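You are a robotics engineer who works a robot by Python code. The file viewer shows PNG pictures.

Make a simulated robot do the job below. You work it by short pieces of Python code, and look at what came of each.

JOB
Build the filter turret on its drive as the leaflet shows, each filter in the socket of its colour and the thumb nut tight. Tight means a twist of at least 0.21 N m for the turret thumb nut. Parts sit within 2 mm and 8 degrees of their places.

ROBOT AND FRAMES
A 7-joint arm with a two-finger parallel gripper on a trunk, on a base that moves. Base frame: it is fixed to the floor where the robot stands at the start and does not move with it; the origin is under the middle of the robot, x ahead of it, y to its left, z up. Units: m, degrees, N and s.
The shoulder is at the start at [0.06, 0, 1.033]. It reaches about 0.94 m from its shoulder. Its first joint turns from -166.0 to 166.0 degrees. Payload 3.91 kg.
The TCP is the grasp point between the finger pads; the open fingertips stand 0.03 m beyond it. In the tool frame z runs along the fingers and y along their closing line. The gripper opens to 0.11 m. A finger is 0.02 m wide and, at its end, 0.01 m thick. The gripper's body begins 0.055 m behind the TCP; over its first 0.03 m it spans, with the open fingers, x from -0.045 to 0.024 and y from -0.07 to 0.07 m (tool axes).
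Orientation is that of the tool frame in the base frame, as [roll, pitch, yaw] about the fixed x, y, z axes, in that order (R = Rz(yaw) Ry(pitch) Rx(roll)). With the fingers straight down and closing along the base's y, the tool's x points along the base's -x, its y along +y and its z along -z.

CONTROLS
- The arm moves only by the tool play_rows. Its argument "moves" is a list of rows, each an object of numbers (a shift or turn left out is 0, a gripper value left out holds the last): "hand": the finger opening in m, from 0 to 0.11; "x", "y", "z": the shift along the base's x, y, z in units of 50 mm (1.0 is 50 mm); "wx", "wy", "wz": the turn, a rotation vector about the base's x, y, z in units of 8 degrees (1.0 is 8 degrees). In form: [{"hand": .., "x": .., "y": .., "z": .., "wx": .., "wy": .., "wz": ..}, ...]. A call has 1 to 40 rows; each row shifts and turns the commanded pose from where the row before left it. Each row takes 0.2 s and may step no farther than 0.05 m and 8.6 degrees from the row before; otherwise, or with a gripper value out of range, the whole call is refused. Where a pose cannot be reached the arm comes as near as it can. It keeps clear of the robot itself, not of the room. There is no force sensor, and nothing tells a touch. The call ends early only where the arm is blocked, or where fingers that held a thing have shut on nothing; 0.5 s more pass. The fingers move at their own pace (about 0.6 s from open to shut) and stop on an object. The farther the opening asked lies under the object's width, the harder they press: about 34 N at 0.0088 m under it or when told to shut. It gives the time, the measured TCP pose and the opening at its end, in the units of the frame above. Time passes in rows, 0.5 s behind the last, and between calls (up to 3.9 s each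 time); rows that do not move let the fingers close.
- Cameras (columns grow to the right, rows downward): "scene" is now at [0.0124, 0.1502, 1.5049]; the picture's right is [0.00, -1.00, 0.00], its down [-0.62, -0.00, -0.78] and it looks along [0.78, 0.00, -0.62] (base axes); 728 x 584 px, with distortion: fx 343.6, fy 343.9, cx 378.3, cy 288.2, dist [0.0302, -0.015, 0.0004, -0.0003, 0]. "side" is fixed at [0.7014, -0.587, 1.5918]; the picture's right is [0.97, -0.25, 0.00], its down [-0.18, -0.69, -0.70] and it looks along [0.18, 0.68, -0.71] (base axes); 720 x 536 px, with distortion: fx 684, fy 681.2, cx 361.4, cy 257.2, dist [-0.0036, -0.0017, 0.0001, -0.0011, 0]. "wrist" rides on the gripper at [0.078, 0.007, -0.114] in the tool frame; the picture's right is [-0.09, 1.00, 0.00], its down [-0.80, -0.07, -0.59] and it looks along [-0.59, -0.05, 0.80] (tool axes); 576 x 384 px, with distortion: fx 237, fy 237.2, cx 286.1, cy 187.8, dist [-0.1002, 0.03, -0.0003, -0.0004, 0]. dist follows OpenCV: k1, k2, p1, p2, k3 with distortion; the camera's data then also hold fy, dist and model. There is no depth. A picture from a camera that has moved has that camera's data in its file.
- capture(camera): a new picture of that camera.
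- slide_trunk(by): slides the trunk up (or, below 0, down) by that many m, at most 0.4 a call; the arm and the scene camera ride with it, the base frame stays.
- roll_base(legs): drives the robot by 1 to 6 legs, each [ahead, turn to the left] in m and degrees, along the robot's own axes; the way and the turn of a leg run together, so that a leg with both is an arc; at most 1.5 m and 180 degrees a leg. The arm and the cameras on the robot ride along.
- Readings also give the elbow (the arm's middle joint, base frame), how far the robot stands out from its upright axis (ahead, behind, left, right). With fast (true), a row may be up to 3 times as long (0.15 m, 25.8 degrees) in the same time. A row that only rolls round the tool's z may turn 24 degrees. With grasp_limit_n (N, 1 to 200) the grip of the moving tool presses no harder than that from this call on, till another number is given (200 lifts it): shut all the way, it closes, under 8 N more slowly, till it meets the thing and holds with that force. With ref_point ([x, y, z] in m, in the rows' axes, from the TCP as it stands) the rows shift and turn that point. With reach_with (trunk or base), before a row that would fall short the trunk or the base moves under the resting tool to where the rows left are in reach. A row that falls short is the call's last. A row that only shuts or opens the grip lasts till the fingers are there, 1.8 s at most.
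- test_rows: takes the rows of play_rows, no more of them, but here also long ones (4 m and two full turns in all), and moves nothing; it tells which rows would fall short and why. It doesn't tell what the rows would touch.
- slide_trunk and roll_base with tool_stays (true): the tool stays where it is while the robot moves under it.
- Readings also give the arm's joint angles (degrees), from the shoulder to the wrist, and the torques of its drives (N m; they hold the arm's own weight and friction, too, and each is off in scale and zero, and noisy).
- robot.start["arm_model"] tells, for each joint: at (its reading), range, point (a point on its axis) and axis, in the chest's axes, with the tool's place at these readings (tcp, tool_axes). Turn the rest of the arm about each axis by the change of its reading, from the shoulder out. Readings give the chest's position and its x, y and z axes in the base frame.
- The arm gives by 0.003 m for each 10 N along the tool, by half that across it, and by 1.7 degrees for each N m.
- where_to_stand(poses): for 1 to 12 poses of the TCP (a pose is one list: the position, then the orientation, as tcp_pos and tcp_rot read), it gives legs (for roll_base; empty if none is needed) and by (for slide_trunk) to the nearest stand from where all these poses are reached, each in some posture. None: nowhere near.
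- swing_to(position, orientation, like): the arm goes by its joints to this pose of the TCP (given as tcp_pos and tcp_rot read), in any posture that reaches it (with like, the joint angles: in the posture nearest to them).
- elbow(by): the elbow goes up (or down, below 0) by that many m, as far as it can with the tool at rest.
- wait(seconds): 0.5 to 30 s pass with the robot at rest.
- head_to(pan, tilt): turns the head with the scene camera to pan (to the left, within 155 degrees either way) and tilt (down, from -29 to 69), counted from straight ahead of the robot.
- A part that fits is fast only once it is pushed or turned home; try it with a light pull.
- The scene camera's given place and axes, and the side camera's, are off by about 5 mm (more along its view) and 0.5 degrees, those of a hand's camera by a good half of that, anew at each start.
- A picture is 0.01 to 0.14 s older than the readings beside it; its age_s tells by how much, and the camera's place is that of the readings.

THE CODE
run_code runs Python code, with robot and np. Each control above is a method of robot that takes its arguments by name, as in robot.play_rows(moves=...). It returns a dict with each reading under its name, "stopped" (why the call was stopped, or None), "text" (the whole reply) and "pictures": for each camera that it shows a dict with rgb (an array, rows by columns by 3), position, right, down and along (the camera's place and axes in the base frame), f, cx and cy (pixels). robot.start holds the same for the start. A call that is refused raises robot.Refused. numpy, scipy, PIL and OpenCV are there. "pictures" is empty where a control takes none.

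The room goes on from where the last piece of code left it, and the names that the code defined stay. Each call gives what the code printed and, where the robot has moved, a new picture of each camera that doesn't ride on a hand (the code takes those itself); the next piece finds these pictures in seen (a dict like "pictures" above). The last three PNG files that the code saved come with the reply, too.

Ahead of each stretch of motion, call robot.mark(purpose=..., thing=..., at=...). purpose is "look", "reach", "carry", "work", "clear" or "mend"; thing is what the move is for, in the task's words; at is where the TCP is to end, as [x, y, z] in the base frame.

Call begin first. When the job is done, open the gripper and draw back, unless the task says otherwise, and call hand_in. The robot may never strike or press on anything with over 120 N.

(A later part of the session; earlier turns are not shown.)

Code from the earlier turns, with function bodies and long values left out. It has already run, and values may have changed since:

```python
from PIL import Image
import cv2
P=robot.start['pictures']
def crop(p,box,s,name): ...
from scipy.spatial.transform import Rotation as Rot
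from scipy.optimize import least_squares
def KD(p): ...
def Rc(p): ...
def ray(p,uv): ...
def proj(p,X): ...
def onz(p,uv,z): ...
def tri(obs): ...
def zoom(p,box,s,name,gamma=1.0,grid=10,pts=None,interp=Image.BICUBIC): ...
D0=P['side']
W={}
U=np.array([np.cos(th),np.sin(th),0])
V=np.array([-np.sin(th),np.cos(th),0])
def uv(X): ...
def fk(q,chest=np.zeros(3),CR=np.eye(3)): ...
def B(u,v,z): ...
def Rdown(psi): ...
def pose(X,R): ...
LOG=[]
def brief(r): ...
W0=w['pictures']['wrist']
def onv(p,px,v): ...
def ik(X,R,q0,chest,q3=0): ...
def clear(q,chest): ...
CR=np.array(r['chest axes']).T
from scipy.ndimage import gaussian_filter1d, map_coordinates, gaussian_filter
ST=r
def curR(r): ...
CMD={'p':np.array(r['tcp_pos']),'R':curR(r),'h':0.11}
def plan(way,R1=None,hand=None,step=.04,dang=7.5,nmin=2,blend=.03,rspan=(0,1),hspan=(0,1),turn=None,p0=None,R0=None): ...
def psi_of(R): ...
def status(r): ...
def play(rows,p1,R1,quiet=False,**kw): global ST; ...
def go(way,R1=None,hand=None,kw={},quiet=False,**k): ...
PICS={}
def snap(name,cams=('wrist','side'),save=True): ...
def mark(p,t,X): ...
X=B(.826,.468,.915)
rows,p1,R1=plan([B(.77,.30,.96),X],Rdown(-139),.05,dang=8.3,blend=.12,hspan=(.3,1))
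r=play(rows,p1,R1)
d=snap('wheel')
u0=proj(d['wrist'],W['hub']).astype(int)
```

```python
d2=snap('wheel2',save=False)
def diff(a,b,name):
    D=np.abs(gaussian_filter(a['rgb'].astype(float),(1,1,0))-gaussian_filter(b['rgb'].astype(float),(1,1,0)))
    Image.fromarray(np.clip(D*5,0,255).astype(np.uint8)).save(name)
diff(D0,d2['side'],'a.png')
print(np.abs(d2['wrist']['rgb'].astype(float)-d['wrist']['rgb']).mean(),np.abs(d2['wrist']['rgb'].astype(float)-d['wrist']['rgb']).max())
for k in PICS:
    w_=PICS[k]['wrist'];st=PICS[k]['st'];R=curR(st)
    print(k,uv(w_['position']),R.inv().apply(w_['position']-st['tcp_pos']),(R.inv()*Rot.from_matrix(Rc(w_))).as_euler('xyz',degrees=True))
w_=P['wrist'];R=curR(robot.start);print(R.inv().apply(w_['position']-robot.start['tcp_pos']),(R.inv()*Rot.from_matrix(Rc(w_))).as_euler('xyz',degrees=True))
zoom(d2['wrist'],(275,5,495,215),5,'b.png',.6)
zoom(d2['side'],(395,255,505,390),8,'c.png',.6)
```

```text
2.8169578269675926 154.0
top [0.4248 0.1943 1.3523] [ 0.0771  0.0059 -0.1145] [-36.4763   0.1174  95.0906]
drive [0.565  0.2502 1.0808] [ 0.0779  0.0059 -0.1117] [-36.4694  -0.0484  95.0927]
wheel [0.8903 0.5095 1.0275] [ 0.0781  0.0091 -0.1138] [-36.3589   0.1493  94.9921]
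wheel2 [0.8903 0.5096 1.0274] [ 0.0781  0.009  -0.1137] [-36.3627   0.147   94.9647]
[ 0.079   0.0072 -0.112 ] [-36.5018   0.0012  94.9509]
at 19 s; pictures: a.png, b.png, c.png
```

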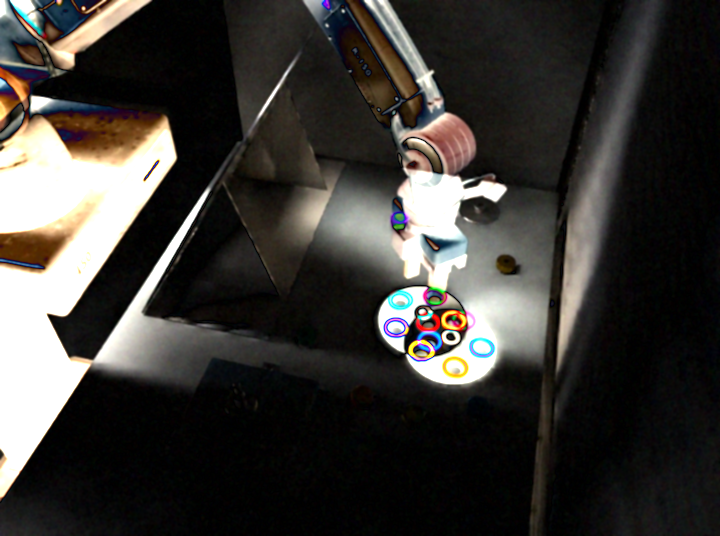

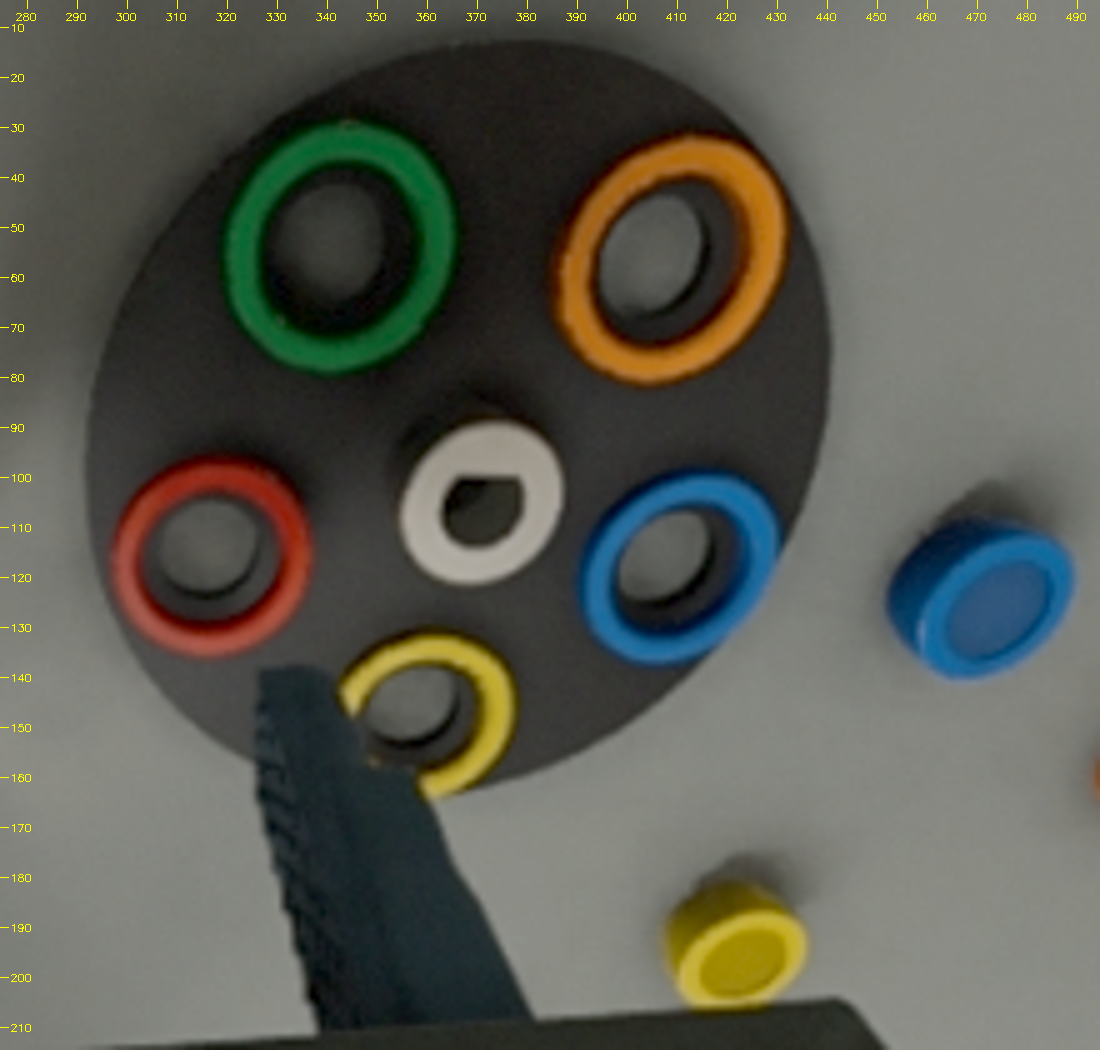

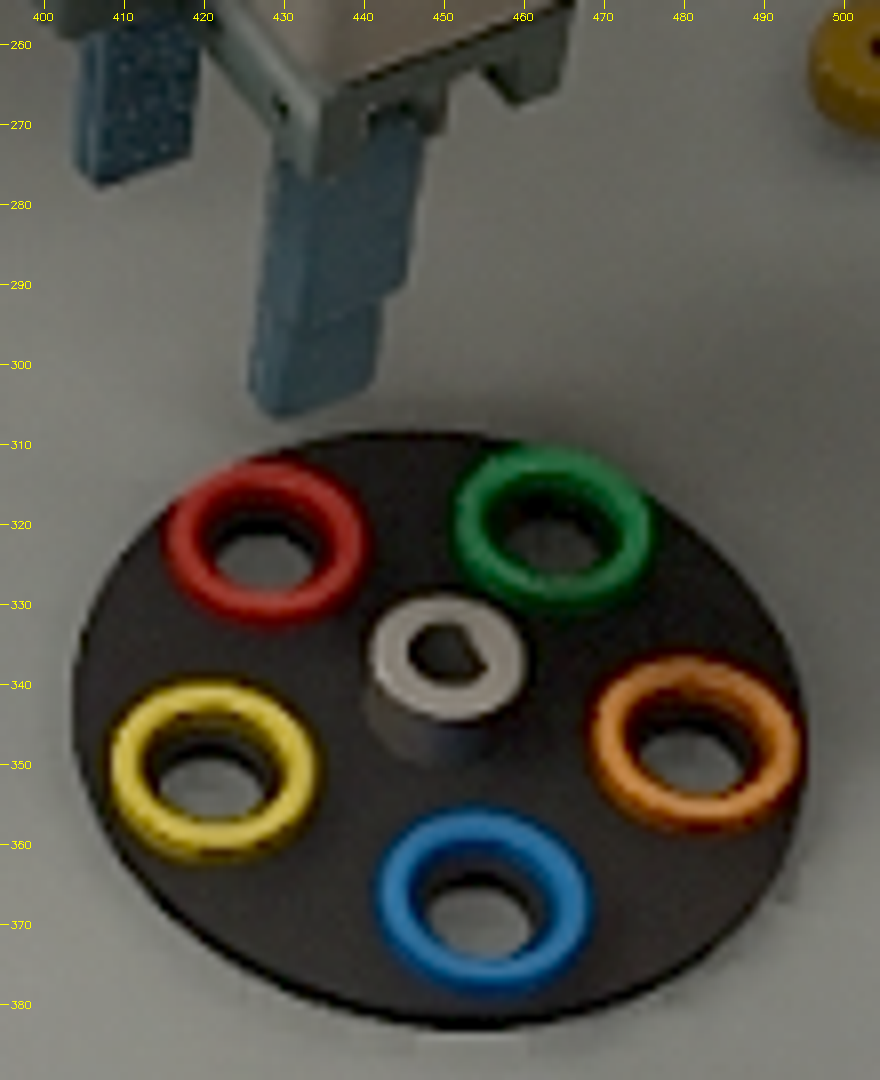

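```python
d3=snap('wheel3',save=False)
print('still?',np.abs(d3['wrist']['rgb'].astype(float)-d2['wrist']['rgb']).mean(),np.abs(d3['wrist']['rgb'].astype(float)-d2['wrist']['rgb']).max())
CMD['p']=CMD['p']-(np.array(PICS['drive']['st']['tcp_pos'])-B(.642,.24,.968))
for k in ('wheel','wheel2','wheel3'): PICS[k]['cmd']=dict(CMD)
TB=np.array([U,V,[0,0,1]])
class Cam:
    """camera in bench coordinates, mm"""
    def __init__(s,p,o=None,R=None):
        s.p=p;s.K,s.D=KD(p);s.o=TB@p['position']*1000 if o is None else o;s.R=TB@Rc(p) if R is None else R
    def n(s,px):
        n=cv2.undistortPointsIter(np.array(px,float).reshape(-1,1,2),s.K,s.D,None,None,(3,50,1e-9)).reshape(-1,2);return np.c_[n,np.ones(len(n))]
    def proj(s,X): return cv2.projectPoints((np.array(X,float).reshape(-1,3)-s.o)@s.R,np.zeros(3),np.zeros(3),s.K,s.D)[0].reshape(-1,2)
    def onz(s,px,z):
        d=s.n(px)@s.R.T;return s.o+d*((z-s.o[2])/d[:,2])[:,None]
def ctri(obs):
    A=np.zeros((3,3));b=np.zeros(3)
    for c,px in obs:
        d=c.R@c.n(px)[0];d/=np.linalg.norm(d);M=np.eye(3)-np.outer(d,d);A+=M;b+=M@c.o
    X=np.linalg.solve(A,b);return X,np.array([c.proj(X)[0]-px for c,px in obs]).round(1).ravel()
def rect(c,C,half,s,name=None,gamma=.6):
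    g=np.arange(-half,half,1/s);uu,vv=np.meshgrid(C[0]-g,C[1]-g,indexing='ij')
    m=c.proj(np.c_[uu.ravel(),vv.ravel(),np.full(uu.size,C[2])]).reshape(len(g),len(g),2).astype(np.float32)
    im=cv2.remap(c.p['rgb'],m[...,0],m[...,1],cv2.INTER_CUBIC);im=(255*(im/255.)**gamma).astype(np.uint8)
    if name: Image.fromarray(im).save(name)
    return im
cw=Cam(d3['wrist']);cs=Cam(d3['side']);cd=Cam(PICS['drive']['wrist'])
for n,a,b in [('hub',(371,104.8),(450.5,336.5)),('g',(342.9,53.4),(463.8,319.5)),('o',(409,56),(481.3,346.3)),('b',(410.7,118),(455,366.3)),('r',(317,117),(427.8,321.7)),('fb',(474,126),(478.2,404.8)),('fy',(423.4,197),(413.4,412.8))]:
    print(n,*ctri([(cw,a),(cs,b)]))
for n,a,b in [('tip',(280.6,140.8),(236.2,383)),('fl',(281.5,120.8),(240.5,403.5)),('fg',(414.9,128.7),(305.8,333.6)),('fr',(343.5,200.3),(362,394.6)),('bolt',(205.3,113.3),(217.6,485.2))]:
    print(n,*ctri([(cd,a),(cs,b)]))
zoom(d3['wrist'],(395,90,505,210),8,'a.png',.6)
zoom(PICS['drive']['wrist'],(325,105,440,215),8,'b.png',.6)
```

```text
still? 2.791454173900463 13.0
hub [877.6781 422.442  843.3198] [-6.   6.7  4.8  1. ]
g [890.9907 463.5272 836.5925] [-6.   8.4  4.8  0.7]
o [920.6489 423.1899 836.4927] [-6.1  7.6  4.6  0.1]
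b [891.1486 381.6887 833.9153] [-5.7  5.8  4.8  0.8]
r [841.9302 447.2877 833.1553] [-5.7  6.2  4.6  1.9]
fb [926.17   329.2204 834.613 ] [-3.2  2.7  2.5  0.2]
fy [848.3021 296.3338 833.8649] [-2.6  2.1  2.6  0.9]
tip [641.2802 237.1886 913.103 ] [-2.3 -1.7  1.5 -1.2]
fl [641.324  236.9467 869.4987] [-2.2 -1.7  1.8 -1.2]
fg [674.8371 382.3054 838.3269] [-0.8 -0.3  0.3 -0.6]
fr [774.7899 308.6914 832.424 ] [-0.5 -0.3  0.3 -0.5]
bolt [640.8584 150.5633 822.3755] [-2.1 -1.8  2.4 -1. ]
at 19 s; pictures: a.png, b.png
```

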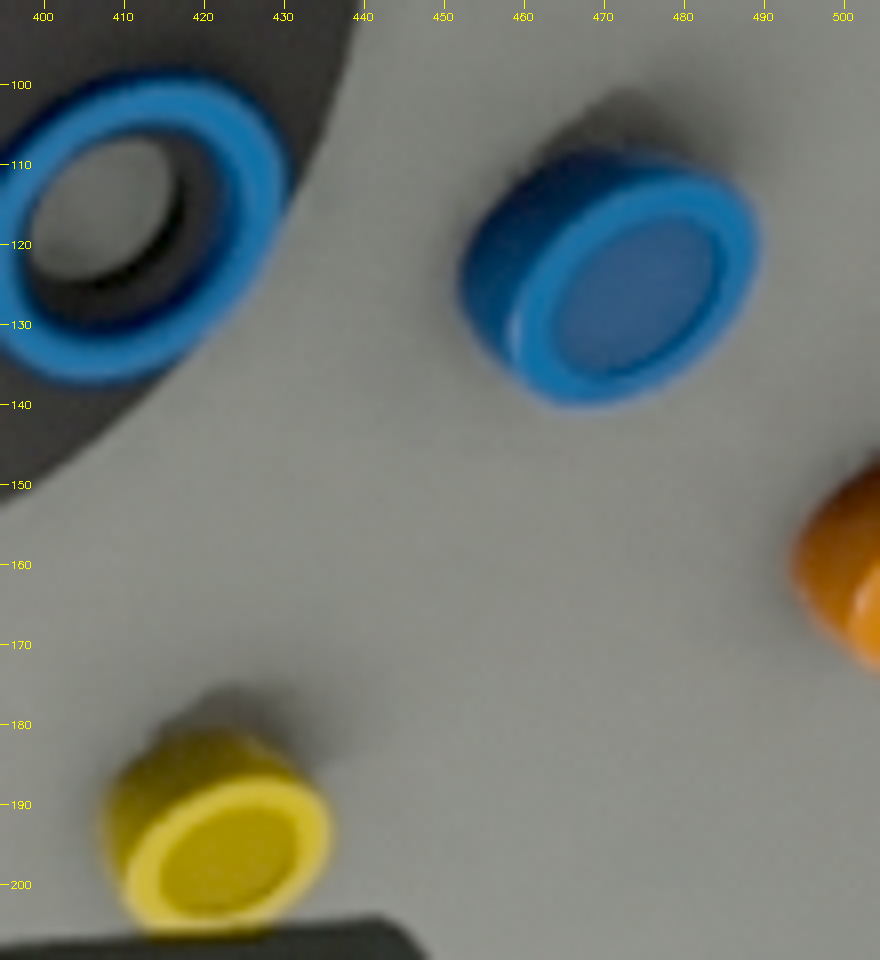

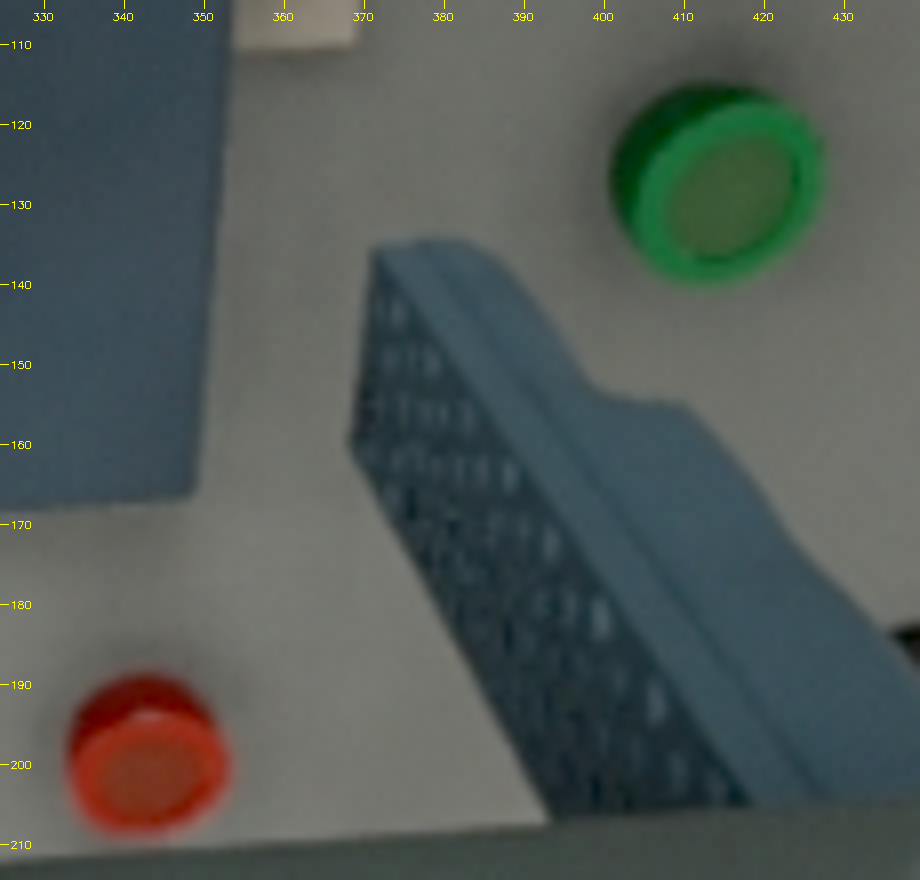

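```python
def chan(rgb,kind):
    a=rgb.astype(float)
    if kind=='sat': return (a.max(2)-a.min(2))[...,None]
    if kind=='lum': return (a@np.array([.3,.59,.11]))[...,None]
    return a
def edges(img,px,nr,search,sign):
    t=np.arange(-search-1,search+1.01,.1);Q=px[:,None,:]+t[None,:,None]*nr[:,None,:]
    pr=np.stack([map_coordinates(img[...,k],[Q[...,1],Q[...,0]],order=3,mode='nearest') for k in range(img.shape[2])],-1)
    g=gaussian_filter1d(pr,4,axis=1,order=1)*10
    g=np.linalg.norm(g,axis=2) if sign==0 else sign*g[...,0]
    gg=g[:,10:-10];i=gg.argmax(1);ok=(i>0)&(i<gg.shape[1]-1);i=i+10;k=np.arange(len(i))
    a,b,c=g[k,i-1],g[k,i],g[k,i+1];off=t[i]+.1*np.clip(.5*(a-c)/(a-2*b+c-1e-9),-1,1)
    return px+off[:,None]*nr,np.where(ok,b,0)
def circ(c,C,r,kind='rgb',sign=0,search=(2.5,1.5,1.2),arc=None,fixr=False,keep=None,thr=2.5,N=90):
    """circle on the level C[2]; arc: (mid,half) deg counted from the side away from the camera"""
    img=chan(c.p['rgb'],kind);C=np.array(C,float)
    for s in search:
        a0=np.arctan2(*(C-c.o)[[1,0]])
        a=a0+(np.linspace(0,2*np.pi,N,endpoint=False) if arc is None else np.radians(np.concatenate([m+np.linspace(-h,h,max(8,int(N*h/180))) for m,h in arc])))
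        e=np.c_[np.cos(a),np.sin(a),0*a];tg=np.c_[-np.sin(a),np.cos(a),0*a]
        px=c.proj(C+r*e);tt=c.proj(C+r*e+.01*tg)-px;nr=np.c_[tt[:,1],-tt[:,0]];nr/=np.linalg.norm(nr,axis=1)[:,None]
        nr*=np.sign(((c.proj(C+(r+.01)*e)-px)*nr).sum(1))[:,None]
        q,w=edges(img,px,nr,s,sign);m=(w>thr)&(q[:,0]>1)&(q[:,1]>1)&(q[:,0]<img.shape[1]-2)
        if keep is not None: m&=keep(q)
        q=q[m];X=c.onz(q,C[2]);mmpx=np.linalg.norm(C-c.o)/c.K[0,0]
        f=lambda x:np.hypot(X[:,0]-x[0],X[:,1]-x[1])-(r if fixr else x[2])
        s_=least_squares(f,[C[0],C[1],r],loss='cauchy',f_scale=.25*mmpx);C[:2]=s_.x[:2]
        if not fixr: r=s_.x[2]
    return dict(C=C,r=r,px=c.proj(C)[0],q=q,rms=float(np.median(np.abs(s_.fun))*1.48),n=len(q))
def circpx(c,px,z,r,**k): return circ(c,c.onz(px,z)[0],r,**k)
def rep(n,f): print(n,f['C'].round(2),'r %.2f rms %.2f n %d'%(f['r'],f['rms'],f['n']),f['px'].round(2))
def avg(cam,n=6):
    ps=[robot.capture(camera=cam)['pictures'][cam] for _ in range(n)]
    p=dict(ps[-1]);p['rgb']=np.clip(np.mean([x['rgb'] for x in ps],0)+.5,0,255).astype(np.uint8);return p
def ring(c,px,z,**k):
    a=circpx(c,px,z,17.6,kind='sat',sign=-1,**k);b=circpx(c,px,z,12.8,kind='sat',sign=1,**k);return a,b
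OBS={'side':{},'wheel3':{},'drive':{},'top':{}};QQ={k:[] for k in OBS}
def add(v,n,*fs):
    for f in fs: rep(v+' '+n,f);QQ.setdefault(v,[]).append(f['q'])
    OBS.setdefault(v,{})[n]=np.mean([f['px'] for f in fs],0)
for n,a,b in [('g',(342.9,53.4),(463.8,319.5)),('o',(409,56),(481.3,346.3)),('b',(410.7,118),(455,366.3)),('r',(317,117),(427.8,321.7)),('y',(359,148.5),(421.5,350))]:
    add('wheel3','w'+n,*ring(cw,a,830,keep=(lambda q:(q[:,0]>361)|(q[:,1]<142)) if n=='y' else None));add('side','w'+n,*ring(cs,b,825))
add('wheel3','whub',circpx(cw,(371,104.8),840,13,kind='lum',sign=-1));add('side','whub',circpx(cs,(450.5,336.5),835,13,kind='lum',sign=-1))
add('drive','fl',circpx(cd,(281.5,120.8),868,19,kind='lum',sign=-1,arc=[(180,150)]));add('side','fl',circpx(cs,(240.5,403.5),866,19,kind='lum',sign=-1,arc=[(180,145)]))
add('drive','tip',circpx(cd,(280.6,140.8),910,3.4,kind='lum',sign=-1,search=(1.2,1)));add('side','tip',circpx(cs,(236.2,383),905,3.4,kind='lum',sign=-1,search=(1.2,1)))
def filt(c,px,z,**k): return circpx(c,px,z,14.4,search=(1.5,1.1,1),**k),circpx(c,px,z,10.3,search=(1.2,1,1),**k)
for n,b in dict(fb=(478.2,404.3),fo=(477,455.8),fy=(413.4,412.3),fr=(362,393.8),fg=(305.8,333)).items(): add('side',n,*filt(cs,b,828))
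add('wheel3','fb',*filt(cw,(474,126.5),833));add('wheel3','fy',*filt(cw,(422.8,197),833,keep=lambda q:q[:,1]<204.5))
add('drive','fg',*filt(cd,(415.5,129),833));add('drive','fr',*filt(cd,(343,201),833))
zoom(cw.p,(275,5,495,215),5,'a.png',.6,pts=np.vstack(QQ['wheel3']))
zoom(cs.p,(345,300,505,475),7,'b.png',.6,pts=np.vstack(QQ['side']))
zoom(cd.p,(250,90,440,215),6,'c.png',.6,pts=np.vstack(QQ['drive']))
```

```text
wheel3 wg [897.06 461.66 830.  ] r 17.02 rms 0.15 n 90 [342.55  55.12]
wheel3 wg [896.93 461.74 830.  ] r 12.55 rms 0.18 n 90 [342.36  55.2 ]
side wg [883.83 471.88 825.  ] r 17.44 rms 0.22 n 90 [463.63 319.95]
side wg [883.82 471.71 825.  ] r 12.57 rms 0.34 n 83 [463.61 320.04]
wheel3 wo [927.36 419.93 830.  ] r 17.07 rms 0.14 n 90 [408.87  57.58]
wheel3 wo [927.18 420.21 830.  ] r 12.54 rms 0.08 n 90 [408.46  57.55]
side wo [915.14 429.94 825.  ] r 17.47 rms 0.20 n 90 [481.47 346.82]
side wo [915.16 429.45 825.  ] r 12.63 rms 0.24 n 90 [481.44 347.09]
wheel3 wb [897.05 378.53 830.  ] r 17.02 rms 0.10 n 90 [410.64 119.09]
wheel3 wb [896.99 378.8  830.  ] r 12.49 rms 0.12 n 89 [410.4  118.96]
side wb [884.55 387.29 825.  ] r 17.48 rms 0.21 n 90 [454.91 366.65]
side wb [884.37 386.97 825.  ] r 12.59 rms 0.23 n 90 [454.74 366.82]
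wheel3 wr [848.16 445.81 830.  ] r 16.90 rms 0.11 n 90 [316.91 117.23]
wheel3 wr [848.29 446.07 830.  ] r 12.55 rms 0.08 n 90 [316.79 116.94]
side wr [834.2  455.52 825.  ] r 17.52 rms 0.30 n 90 [427.69 321.8 ]
side wr [834.2  455.32 825.  ] r 12.49 rms 0.23 n 90 [427.67 321.9 ]
wheel3 wy [848.16 394.47 830.  ] r 17.21 rms 0.12 n 56 [358.61 149.08]
wheel3 wy [848.46 394.85 830.  ] r 12.31 rms 0.06 n 54 [358.55 148.64]
side wy [834.66 403.29 825.  ] r 17.53 rms 0.21 n 90 [421.08 350.12]
side wy [834.66 402.96 825.  ] r 12.67 rms 0.25 n 90 [421.04 350.3 ]
wheel3 whub [883.64 420.42 840.  ] r 12.81 rms 0.08 n 90 [370.95 105.82]
side whub [870.68 428.98 835.  ] r 13.16 rms 0.15 n 90 [450.44 336.63]
drive fl [643.94 238.76 868.  ] r 18.72 rms 0.15 n 75 [281.55 121.07]
side fl [638.45 236.97 866.  ] r 18.91 rms 0.13 n 72 [240.43 403.32]
drive tip [644.6  238.52 910.  ] r 3.03 rms 0.21 n 85 [280.52 141.19]
side tip [636.94 239.7  905.  ] r 3.05 rms 0.08 n 90 [235.97 383.24]
side fb [922.85 333.42 828.  ] r 14.06 rms 0.20 n 87 [477.94 404.5 ]
side fb [922.95 333.8  828.  ] r 9.81 rms 0.20 n 90 [478.04 404.27]
side fo [931.47 259.33 828.  ] r 14.17 rms 0.13 n 90 [476.79 456.71]
side fo [931.53 259.64 828.  ] r 9.78 rms 0.15 n 90 [476.87 456.49]
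side fy [844.01 300.73 828.  ] r 14.16 rms 0.13 n 90 [413.1  412.55]
side fy [844.08 301.18 828.  ] r 9.82 rms 0.14 n 90 [413.22 412.27]
side fr [773.34 311.3  828.  ] r 14.03 rms 0.26 n 89 [361.74 394.07]
side fr [773.42 311.74 828.  ] r 9.90 rms 0.17 n 90 [361.89 393.81]
side fg [671.22 390.16 828.  ] r 14.10 rms 0.24 n 88 [305.72 332.84]
side fg [671.02 390.76 828.  ] r 9.90 rms 0.16 n 81 [305.72 332.49]
wheel3 fb [929.21 327.55 833.  ] r 13.84 rms 0.16 n 89 [473.63 126.52]
wheel3 fb [929.29 326.82 833.  ] r 9.81 rms 0.10 n 90 [474.09 126.93]
wheel3 fy [851.04 295.64 833.  ] r 14.04 rms 0.15 n 67 [422.93 197.3 ]
wheel3 fy [851.11 295.15 833.  ] r 9.78 rms 0.15 n 81 [423.22 197.47]
drive fg [678.19 387.14 833.  ] r 13.72 rms 0.24 n 86 [415.63 129.1 ]
drive fg [678.83 387.89 833.  ] r 9.77 rms 0.21 n 85 [416.16 129.59]
drive fr [776.8  309.14 833.  ] r 13.57 rms 0.29 n 87 [343.3  201.39]
drive fr [777.73 306.08 833.  ] r 12.21 rms 0.47 n 54 [341.03 202.08]
at 19 s; pictures: a.png, b.png, c.png
```

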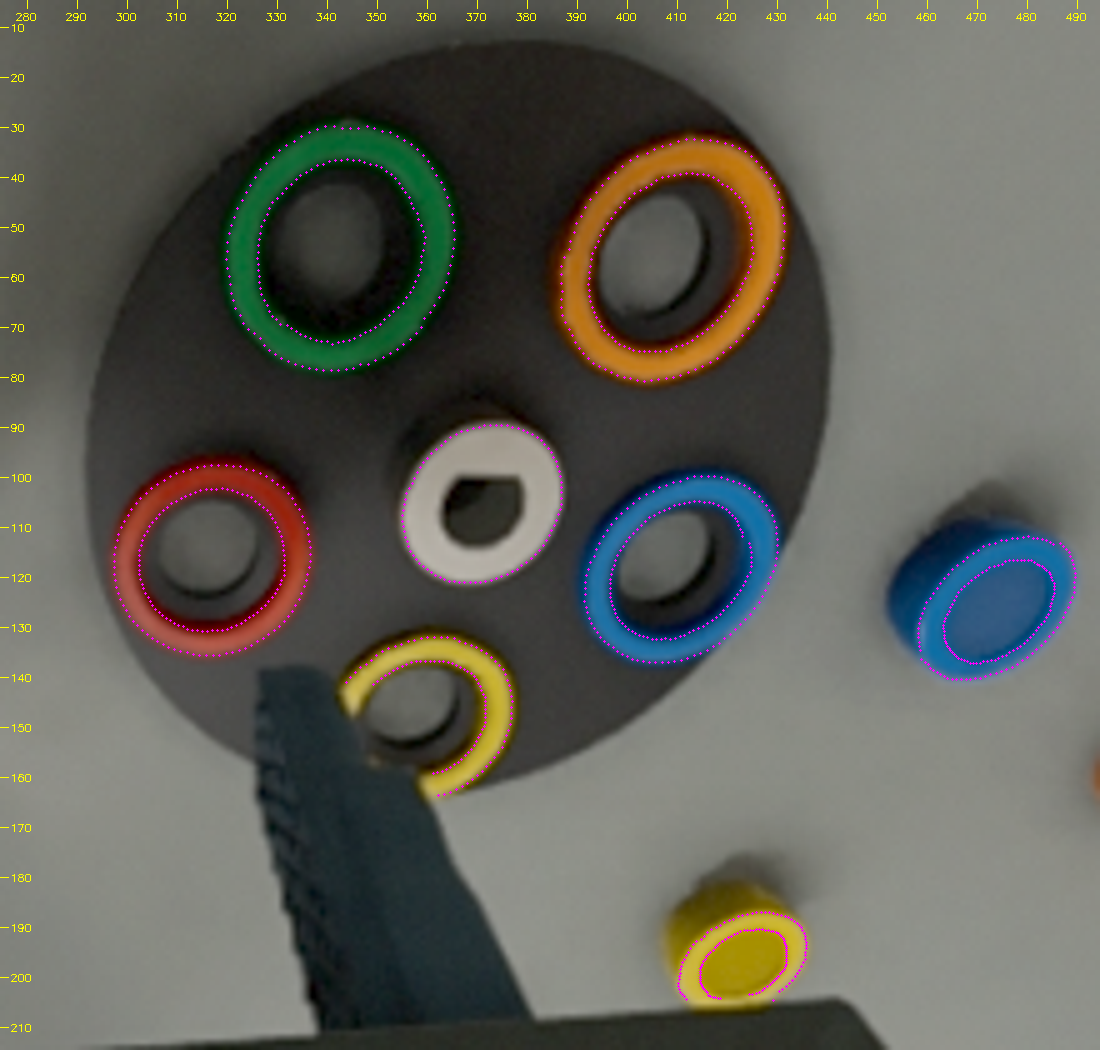

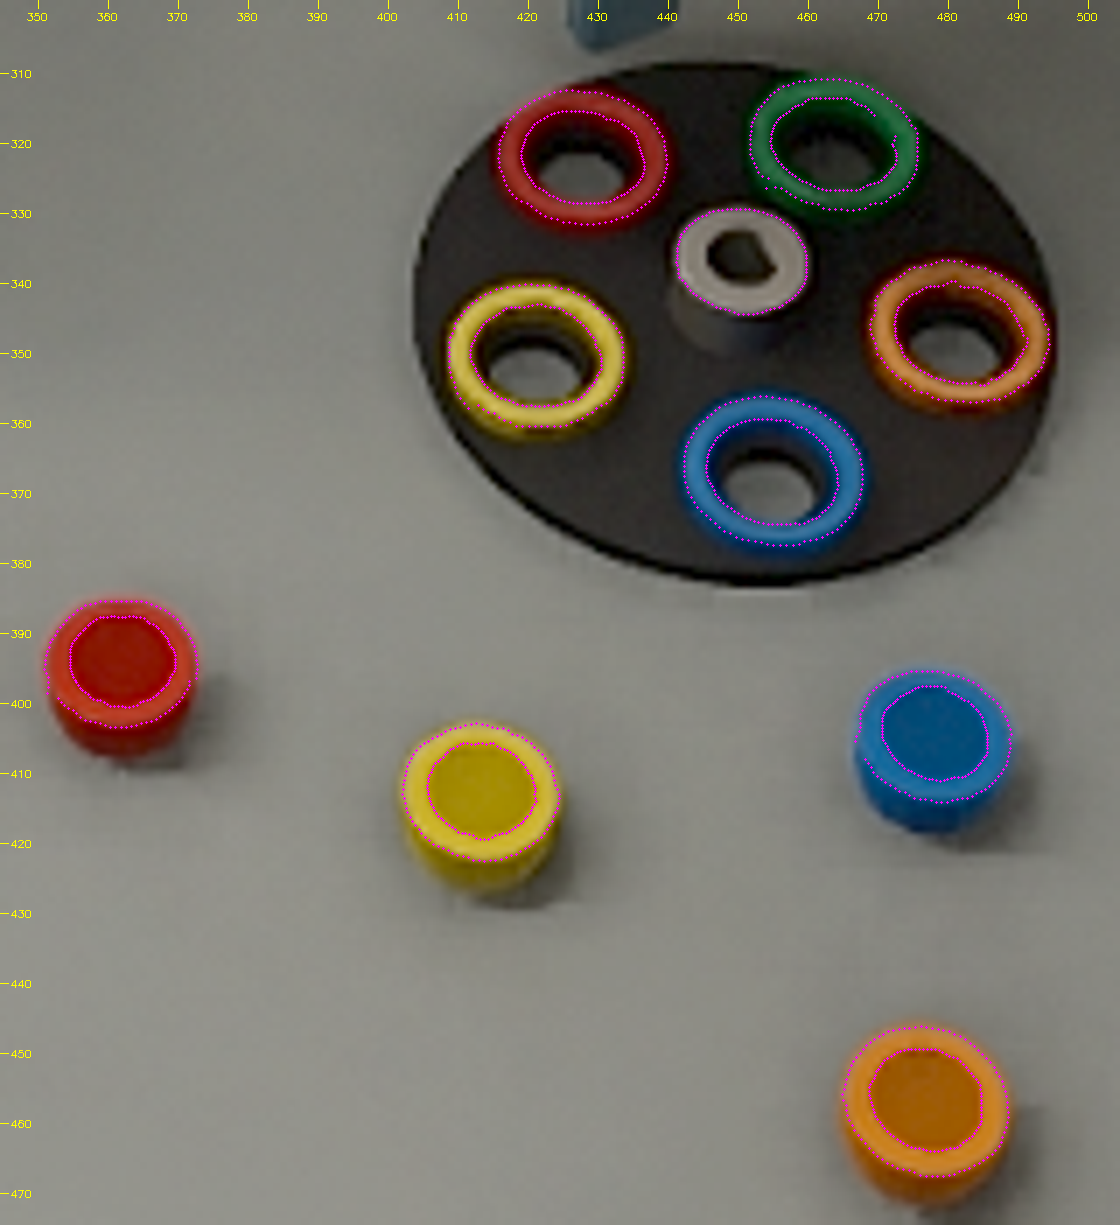

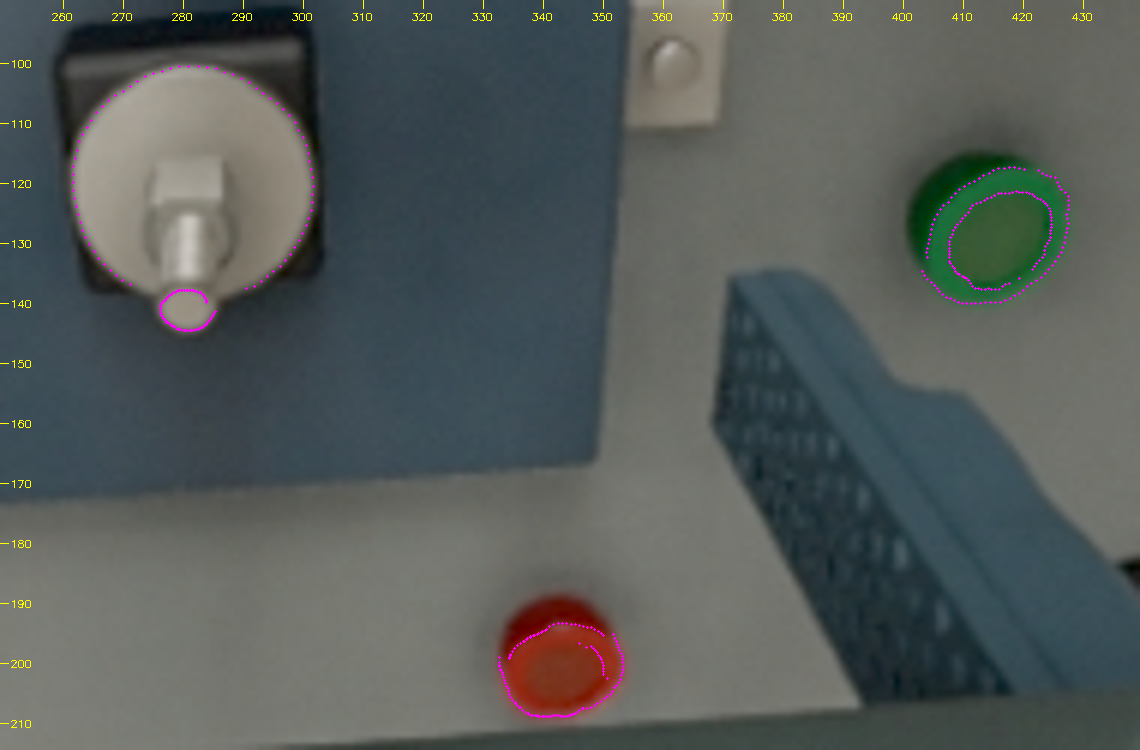

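```python
OBS['drive']['fr']=np.array([343.3,201.39])
def mosaic(items,name,gamma=.6,grid=5):
    ims=[]
    for it in items:
        zoom(it[0],it[1],it[2],'/tmp/_t.bmp',gamma,grid=grid,pts=it[3] if len(it)>3 else None);ims.append(Image.open('/tmp/_t.bmp').copy())
    M=Image.new('RGB',(sum(i.width for i in ims),max(i.height for i in ims)));x=0
    for i in ims: M.paste(i,(x,0));x+=i.width
    M.save(name)
mosaic([(cd.p,(185,138,225,185),14),(cd.p,(358,126,398,173),14)],'a.png')
mosaic([(cw.p,(225,135,265,182),14),(cw.p,(315,128,355,175),14)],'b.png')
mosaic([(cs.p,(398,255,450,312),12),(PICS['drive']['side'],(185,365,235,422),12)],'c.png')
```

```text
at 19 s; pictures: a.png, b.png, c.png
```

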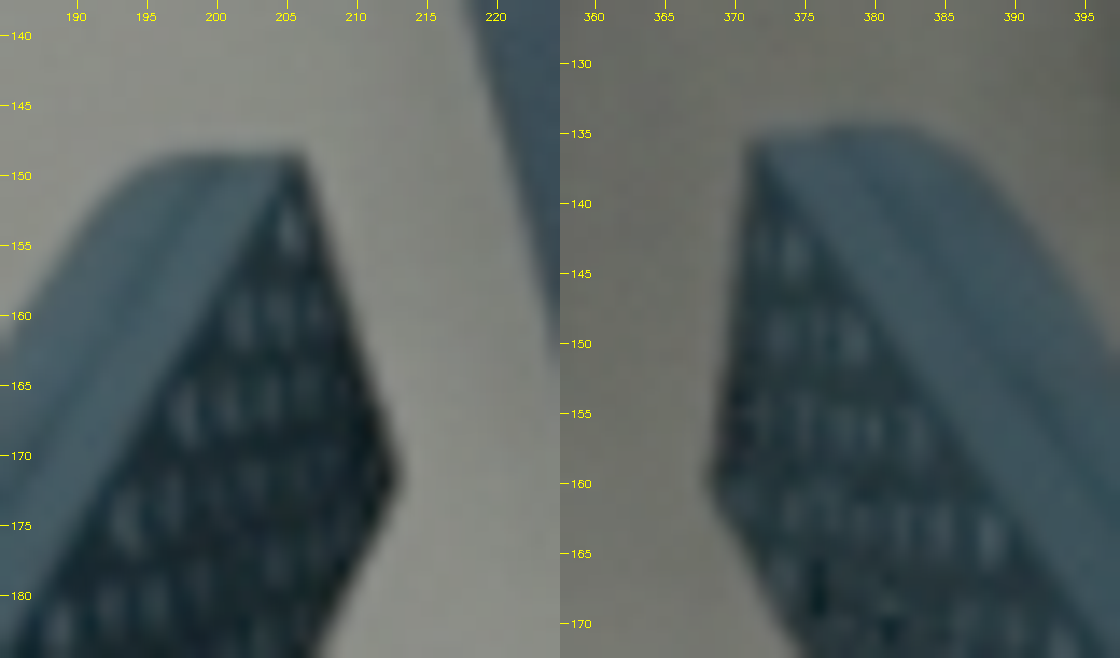

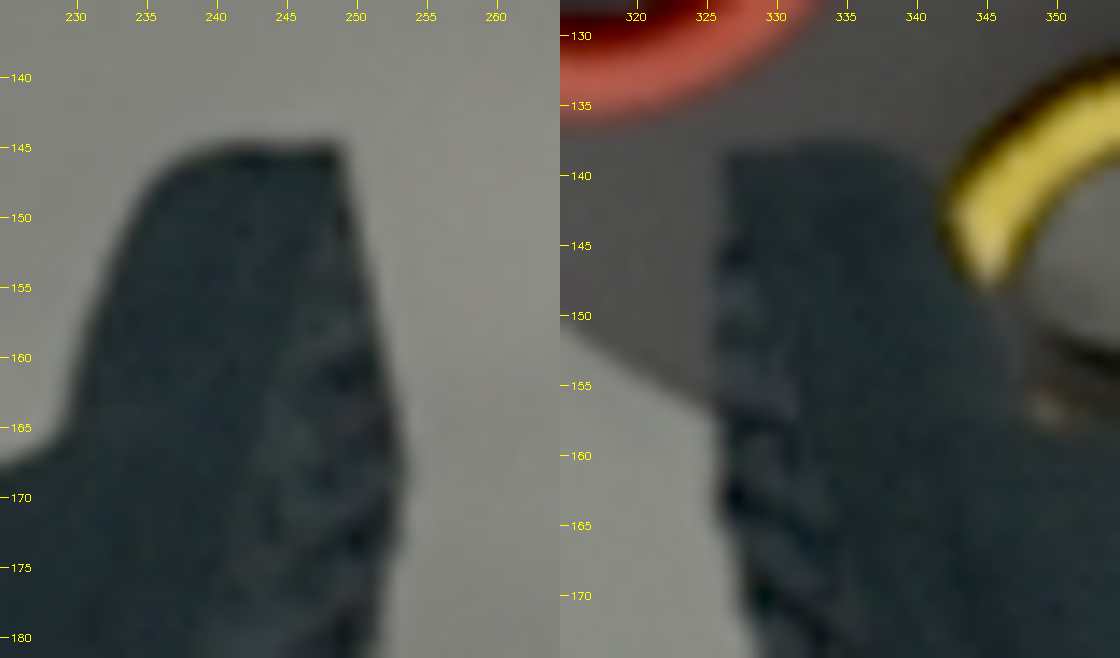

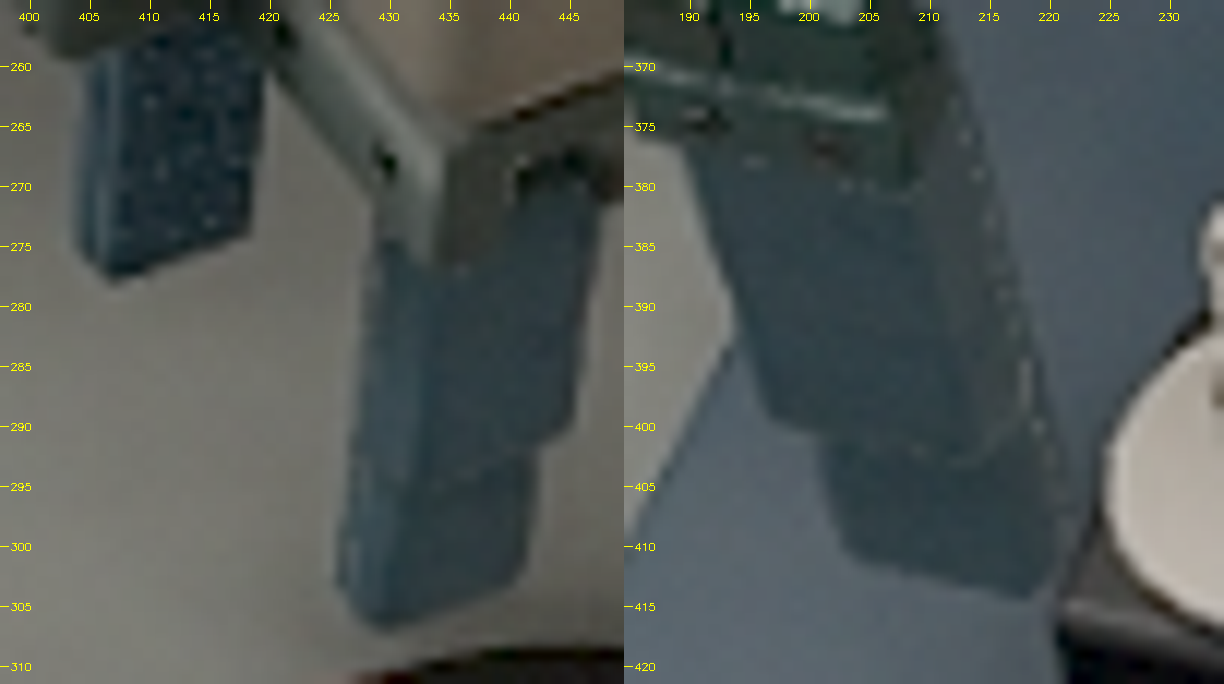

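```python
HE_t=np.array([78.0,6.8,-113.8]);HE_R=Rot.from_euler('xyz',[-36.5,0,94.95],degrees=True)
RTB=Rot.from_matrix(TB)
def rv(x): return Rot.from_rotvec(np.radians(x))
def meas_pose(d):
    st=d['st'];w_=d['wrist'];Ra=curR(st);Rb=Rot.from_matrix(Rc(w_))*HE_R.inv()
    R=Rot.concatenate([Ra,Rb]).mean()
    p=.5*(np.array(st['tcp_pos'])*1000+w_['position']*1000-R.apply(HE_t))
    return TB@p,RTB*R
ct=Cam(PICS['top']['wrist'])
add('top','fl',circ(ct,[644,238.7,868],19,kind='lum',sign=-1,arc=[(180,140)],search=(3,1.5,1)))
PADS=[(110.1,1,-1,(206.3,148.1)),(110.1,-1,-1,(213.5,171.6)),(110.1,1,1,(370.8,135.3)),(110.1,-1,1,(367.8,160.7)),(49.9,1,-1,(249,144.4)),(49.9,-1,-1,(253.6,168.8)),(49.9,1,1,(326,138.3)),(49.9,-1,1,(325.6,163.2))]
SPADS=[('wheel3',49.9,-1,-1,(407.2,278.4)),('wheel3',49.9,1,-1,(418.4,274)),('wheel3',49.9,-1,1,(425.4,303.4))]
SIG={}
OBS['side']['st1']=np.array([267.6,339.2]);OBS['drive']['st1']=np.array([406.4,79.7]);OBS['side']['bolt']=np.array([217.6,485.2]);OBS['drive']['bolt']=np.array([205,113.5])
for k in ('st1','bolt'): SIG['side',k]=SIG['drive',k]=.6
PAR=dict(he=np.zeros(6),side=np.zeros(6),pad=np.array([9.,30,0]),shaft=np.array([642.,238]),zfl=np.array([868.]),ztip=np.array([910.]),wheel=np.array([880.,422,217]),wgeo=np.array([44.,828,838]),zf=np.array([831.]),
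 fb=np.array([926.,329]),fo=np.array([934.,256]),fy=np.array([848.,296]),fr=np.array([775.,308]),fg=np.array([675.,387]),st1=np.array([620.,373,819]),bolt=np.array([641.,150,822]))
SOCK=dict(y=0,b=72,o=144,g=216,r=288)
def point(n,Q):
    if n=='fl': return np.r_[Q['shaft'],Q['zfl']]
    if n=='tip': return np.r_[Q['shaft'],Q['ztip']]
    if n=='whub': return np.r_[Q['wheel'][:2],Q['wgeo'][2]]
    if n=='mhub': return np.r_[Q['mount'][:2],Q['mount'][3]+Q['wgeo'][2]-Q['wgeo'][1]]
    if len(n)==2 and n[0]=='w':
        a=np.radians(Q['wheel'][2]+SOCK[n[1]]);return np.r_[Q['wheel'][:2]+Q['wgeo'][0]*np.array([np.cos(a),np.sin(a)]),Q['wgeo'][1]]
    if len(n)==2 and n[0]=='m':
        a=np.radians(Q['mount'][2]+SOCK[n[1]]);return np.r_[Q['mount'][:2]+Q['wgeo'][0]*np.array([np.cos(a),np.sin(a)]),Q['mount'][3]]
    if len(n)==2 and n[0]=='f': return np.r_[Q[n],Q['zf']]
    return Q[n]
def tool_pose(v,Q=None):
    Q=PAR if Q is None else Q
    if 'mp' not in PICS[v]: PICS[v]['mp']=meas_pose(PICS[v])
    p,R=PICS[v]['mp'];e=Q.get('v_'+v,np.zeros(6));return p+e[:3],rv(e[3:])*R
def he(Q=None):
    Q=PAR if Q is None else Q;return HE_t+Q['he'][:3],rv(Q['he'][3:])*HE_R
def wcam(v,Q=None):
    p,R=tool_pose(v,Q);t,M=he(Q);return Cam(PICS[v]['wrist'],p+R.apply(t),(R*M).as_matrix())
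def tcam(p,Q=None):
    t,M=he(Q);return Cam(p,t,M.as_matrix())
CS0=Cam(D0)
def scam(p=None,Q=None):
    Q=PAR if Q is None else Q;return Cam(D0 if p is None else p,CS0.o+Q['side'][:3],rv(Q['side'][3:]).as_matrix()@CS0.R)
def BA(show=True):
    for v in OBS:
        if v!='side' and OBS[v]: PAR.setdefault('v_'+v,np.zeros(6))
    keys=list(PAR);ix=np.cumsum([0]+[len(PAR[k]) for k in keys]);x0=np.concatenate([PAR[k] for k in keys])
    un=lambda x:{k:x[ix[i]:ix[i+1]] for i,k in enumerate(keys)}
    def f(x,det=False):
        Q=un(x);o=[Q['he']/[3,3,3,.3,.3,.3],Q['side']/[6,6,6,.5,.5,.5],(Q['pad']-[9.5,30,0])/[1,.4,.3],(x-x0)/1000];D={}
        a,z,g=Q['pad'];c=tcam(W0,Q)
        e=c.proj([[sx*a,sy*(op+g)/2,z] for op,sx,sy,_ in PADS])-[p[3] for p in PADS];o.append(e.ravel()/.3);D['pads']=e
        sc=scam(None,Q)
        for v,op,sx,sy,px in SPADS:
            p,R=tool_pose(v,Q);e=sc.proj(p+R.apply([sx*a,sy*(op+g)/2,z]))[0]-px;o.append(e/.4);D['sp',v,sx,sy]=e
        for v in OBS:
            if not OBS[v]: continue
            c=sc if v=='side' else wcam(v,Q)
            if v!='side': o.append(Q['v_'+v]/[.8,.8,.8,.1,.1,.1])
            ns=list(OBS[v]);e=c.proj([point(n,Q) for n in ns])-[OBS[v][n] for n in ns]
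            o.append((e/np.array([SIG.get((v,n),.15 if v=='side' else .25) for n in ns])[:,None]).ravel());D[v]={n:tuple(k.round(1).tolist()) for n,k in zip(ns,e)}
        return D if det else np.concatenate(o)
    s=least_squares(f,x0,loss='soft_l1',f_scale=2);PAR.update(un(s.x));sd=un(np.sqrt(np.diag(np.linalg.inv(s.jac.T@s.jac))))
    if show:
        for k in keys:
            if show is True or k in show: print(k,PAR[k].round(2),'+-',sd[k].round(2))
        for k,e in f(s.x,True).items():
            if show is True or 'v_'+str(k) in show or k in show: print(k,e if isinstance(e,dict) else e.round(1).tolist())
BA()
```

```text
top fl [645.27 238.39 868.  ] r 19.00 rms 0.29 n 70 [313.34 136.04]
he [-0.28 -2.2   0.   -0.09 -0.07 -0.14] +- [0.51 0.43 0.72 0.13 0.15 0.1 ]
side [-16.54   2.18   2.89  -0.31  -0.85  -1.39] +- [4.15 2.68 3.37 0.2  0.21 0.2 ]
pad [ 9.56 30.01  0.68] +- [0.09 0.4  0.37]
shaft [644.85 237.41] +- [0.77 0.64]
zfl [869.65] +- [1.23]
ztip [913.3] +- [1.23]
wheel [880.55 423.   215.91] +- [0.76 0.74 0.2 ]
wgeo [ 43.73 830.5  839.96] +- [0.17 1.09 1.1 ]
zf [831.37] +- [1.14]
fb [927.83 328.54] +- [0.92 0.83]
fo [936.66 255.19] +- [1.02 0.9 ]
fy [850.15 297.63] +- [0.83 0.72]
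fr [780.7  309.21] +- [0.72 0.65]
fg [681.34 388.72] +- [0.69 0.77]
st1 [628.79 373.99 817.56] +- [0.92 1.39 2.38]
bolt [643.7  150.94 825.08] +- [1.05 1.01 1.66]
v_wheel3 [-0.21  0.26 -0.73  0.01  0.02  0.14] +- [0.75 0.74 0.77 0.1  0.1  0.13]
v_drive [ 0.37 -0.24  0.66  0.02  0.   -0.1 ] +- [0.7  0.61 0.73 0.09 0.1  0.11]
v_top [ 0.02 -0.06  0.   -0.01 -0.   -0.  ] +- [0.74 0.72 0.79 0.09 0.09 0.1 ]
pads [[-0.1, -0.1], [-0.1, 0.0], [0.3, -0.0], [0.1, -0.3], [0.7, -0.2], [0.7, -0.3], [-0.3, 0.1], [-0.2, 0.1]]
('sp', 'wheel3', -1, -1) [-3.5, -0.6]
('sp', 'wheel3', 1, -1) [-3.1, -0.7]
('sp', 'wheel3', -1, 1) [-2.8, -1.4]
side {'wg': (-0.1, 0.0), 'wo': (-0.0, -0.1), 'wb': (0.9, -0.0), 'wr': (0.3, 0.3), 'wy': (0.9, 0.3), 'whub': (0.4, 0.1), 'fl': (-0.1, -0.0), 'tip': (0.1, -0.0), 'fb': (-1.6, -0.0), 'fo': (-0.0, 0.0), 'fy': (-0.3, -0.0), 'fr': (0.0, 0.0), 'fg': (-0.1, -0.0), 'st1': (-0.3, 0.5), 'bolt': (0.7, -0.2)}
wheel3 {'wg': (-0.1, -0.3), 'wo': (0.1, 0.2), 'wb': (-0.2, 0.6), 'wr': (-0.6, 0.1), 'wy': (-0.6, 0.6), 'whub': (-0.4, 0.4), 'fb': (0.7, -0.4), 'fy': (0.3, -1.5)}
drive {'fl': (-0.2, -0.1), 'tip': (0.1, 0.0), 'fg': (0.0, 0.3), 'fr': (0.0, -0.1), 'st1': (0.4, 0.2), 'bolt': (-0.4, -0.4)}
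top {'fl': (-0.0, 0.0)}
at 19 s; pictures: none, as the robot has not moved
```

```python
import inspect
VP=np.array([4,4,4,.5,.5,.5])
def BA(show=True):
    for v in OBS:
        if v!='side' and OBS[v]: PAR.setdefault('v_'+v,np.zeros(6))
    keys=list(PAR);ix=np.cumsum([0]+[len(PAR[k]) for k in keys]);x0=np.concatenate([PAR[k] for k in keys])
    un=lambda x:{k:x[ix[i]:ix[i+1]] for i,k in enumerate(keys)}
    def f(x,det=False):
        Q=un(x);o=[Q['he']/[3,3,3,.3,.3,.3],Q['side']/[6,6,6,.5,.5,.5],(Q['pad']-[9.5,30,0])/[1,.4,.5],(x-x0)/1000];D={}
        a,z,g=Q['pad'];c=tcam(W0,Q)
        e=c.proj([[sx*a,sy*(op+g)/2,z] for op,sx,sy,_ in PADS])-[p[3] for p in PADS];o.append(e.ravel()/.3);D['pads']=e
        sc=scam(None,Q)
        for v,op,sx,sy,px in SPADS:
            p,R=tool_pose(v,Q);e=sc.proj(p+R.apply([sx*a,sy*(op+g)/2,z]))[0]-px;o.append(e/.4);D['sp',v,sx,sy]=e
        for v in OBS:
            if not OBS[v]: continue
            c=sc if v=='side' else wcam(v,Q)
            if v!='side': o.append(Q['v_'+v]/VP)
            ns=list(OBS[v]);e=c.proj([point(n,Q) for n in ns])-[OBS[v][n] for n in ns]
            o.append((e/np.array([SIG.get((v,n),.15 if v=='side' else .25) for n in ns])[:,None]).ravel());D[v]={n:tuple(k.round(1).tolist()) for n,k in zip(ns,e)}
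        return D if det else np.concatenate(o)
    s=least_squares(f,x0,loss='soft_l1',f_scale=2);PAR.update(un(s.x));sd=un(np.sqrt(np.diag(np.linalg.inv(s.jac.T@s.jac))))
    if show:
        print('cost',s.cost)
        for k in keys:
            if show is True or k in show: print(k,PAR[k].round(2),'+-',sd[k].round(2))
        for k,e in f(s.x,True).items():
            if show is True or 'v_'+str(k) in show or k in show: print(k,e if isinstance(e,dict) else e.round(1).tolist())
BA()
for v in ('top','drive','wheel3'):
    st=PICS[v]['st'];p,M,_=fk(st['joint angles'],np.array([.3938,.2471,1.1533]),CR)
    print(v,'cmd',uv(PICS[v]['cmd']['p'])*1000,'read',PICS[v]['mp'][0].round(1),'fk',(uv(p)*1000).round(1),'BA',tool_pose(v)[0].round(1),st['chest position'],st['chest axes'][0],st['robot x, y, heading'])
```

```text
cost 124.38240156442639
he [ 0.16 -2.16 -0.66 -0.09 -0.09 -0.15] +- [0.71 0.69 0.81 0.2  0.24 0.13]
side [-7.94  0.27  4.25 -0.2  -0.92 -0.65] +- [4.96 4.   4.73 0.22 0.22 0.36]
pad [ 9.61 30.03  1.17] +- [0.1  0.4  0.41]
shaft [647.44 236.25] +- [2.6  2.49]
zfl [867.] +- [3.15]
ztip [910.84] +- [3.05]
wheel [882.27 425.36 216.84] +- [2.83 2.82 0.4 ]
wgeo [ 43.98 829.16 838.66] +- [0.26 3.22 3.19]
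zf [830.54] +- [3.26]
fb [931.71 330.91] +- [2.92 2.8 ]
fo [940.77 257.05] +- [2.92 2.76]
fy [853.51 298.51] +- [2.71 2.58]
fr [783.5  309.09] +- [2.61 2.51]
fg [682.8  387.89] +- [2.64 2.69]
st1 [630.26 372.86 816.64] +- [2.75 2.93 3.88]
bolt [647.01 148.96 822.12] +- [2.8  2.66 3.42]
v_wheel3 [ 0.35  2.07 -1.99 -0.15 -0.08  1.17] +- [2.86 2.89 2.92 0.38 0.37 0.39]
v_drive [ 2.   -1.18 -0.06 -0.07 -0.18  0.04] +- [2.72 2.51 2.73 0.29 0.37 0.37]
v_top [ 0.66 -0.96  0.21 -0.09 -0.07 -0.05] +- [3.29 3.1  3.86 0.43 0.42 0.49]
pads [[-0.1, -0.1], [-0.1, 0.0], [0.3, 0.0], [0.0, -0.3], [0.5, -0.1], [0.5, -0.3], [-0.2, 0.1], [-0.1, 0.1]]
('sp', 'wheel3', -1, -1) [-3.8, -0.5]
('sp', 'wheel3', 1, -1) [-3.4, -0.7]
('sp', 'wheel3', -1, 1) [-2.8, -1.3]
side {'wg': (-0.2, 0.0), 'wo': (-0.0, -0.2), 'wb': (1.0, -0.1), 'wr': (0.2, 0.3), 'wy': (0.9, 0.3), 'whub': (0.4, 0.1), 'fl': (-0.1, -0.0), 'tip': (0.2, -0.0), 'fb': (-1.0, -0.1), 'fo': (0.0, 0.0), 'fy': (-0.2, 0.0), 'fr': (-0.0, 0.1), 'fg': (-0.0, -0.1), 'st1': (-0.1, 0.2), 'bolt': (0.1, -0.0)}
wheel3 {'wg': (0.0, -0.4), 'wo': (0.2, 0.2), 'wb': (-0.3, 0.7), 'wr': (-0.6, 0.1), 'wy': (-0.7, 0.6), 'whub': (-0.3, 0.4), 'fb': (1.2, -0.3), 'fy': (0.2, -1.0)}
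drive {'fl': (-0.2, -0.1), 'tip': (0.1, 0.0), 'fg': (-0.1, 0.1), 'fr': (0.2, -0.0), 'st1': (0.1, 0.1), 'bolt': (-0.1, -0.1)}
top {'fl': (-0.0, 0.0)}
top cmd [ 501.9178  189.379  1237.8   ] read [ 502.4  189.  1238.1] fk [ 502.3  189.5 1236.7] BA [ 503.   188.  1238.4] [0.3938, 0.2471, 1.1533] [0.882, -0.4712, -0.0002] [0.3975, 0.2502, -28.1]
drive cmd [642. 240. 968.] read [642.6 243.6 967.9] fk [642.9 243.9 968.1] BA [644.6 242.5 967.9] [0.3937, 0.2471, 1.1533] [0.8817, -0.4717, -0.0001] [0.3975, 0.2502, -28.1]
wheel3 cmd [825.3974 463.8483 914.    ] read [825.8 464.  914. ] fk [825.5 463.9 914. ] BA [826.1 466.1 912. ] [0.3938, 0.2472, 1.1533] [0.8818, -0.4717, -0.0001] [0.3975, 0.2502, -28.1]
at 19 s; pictures: none, as the robot has not moved
```

```python
print([ (k,PICS[k]['wrist']['age_s'],PICS[k]['side']['age_s']) for k in PICS])
r=robot.wait(seconds=0.7);ST=r;status(r)
d4=snap('wheel4')
diff(d3['side'],d4['side'],'a.png')
print(np.abs(d3['wrist']['rgb'].astype(float)-d4['wrist']['rgb']).max())
```

```text
[('top', 0.034, 0.129), ('drive', 0.026, 0.121), ('wheel', 0.026, 0.122), ('wheel2', 0.026, 0.122), ('wheel3', 0.026, 0.122)]
t 19.8 stop None tcp [0.8247 0.4648 0.9139] err mm [-0.7  0.9 -0.1] rot err [-0.12  0.29  0.2 ] open 0.0499
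   q [-30.6, 54.8, -37.0, 96.0, 43.8, 44.9, 112.5] tau [0.36, -20.91, -4.82, -4.32, 0.06, -0.02, -0.04] elbow [0.576 0.56  1.348] chest z 1.1533
35.0
at 20 s; pictures: scene, side, w.png, a.png
```

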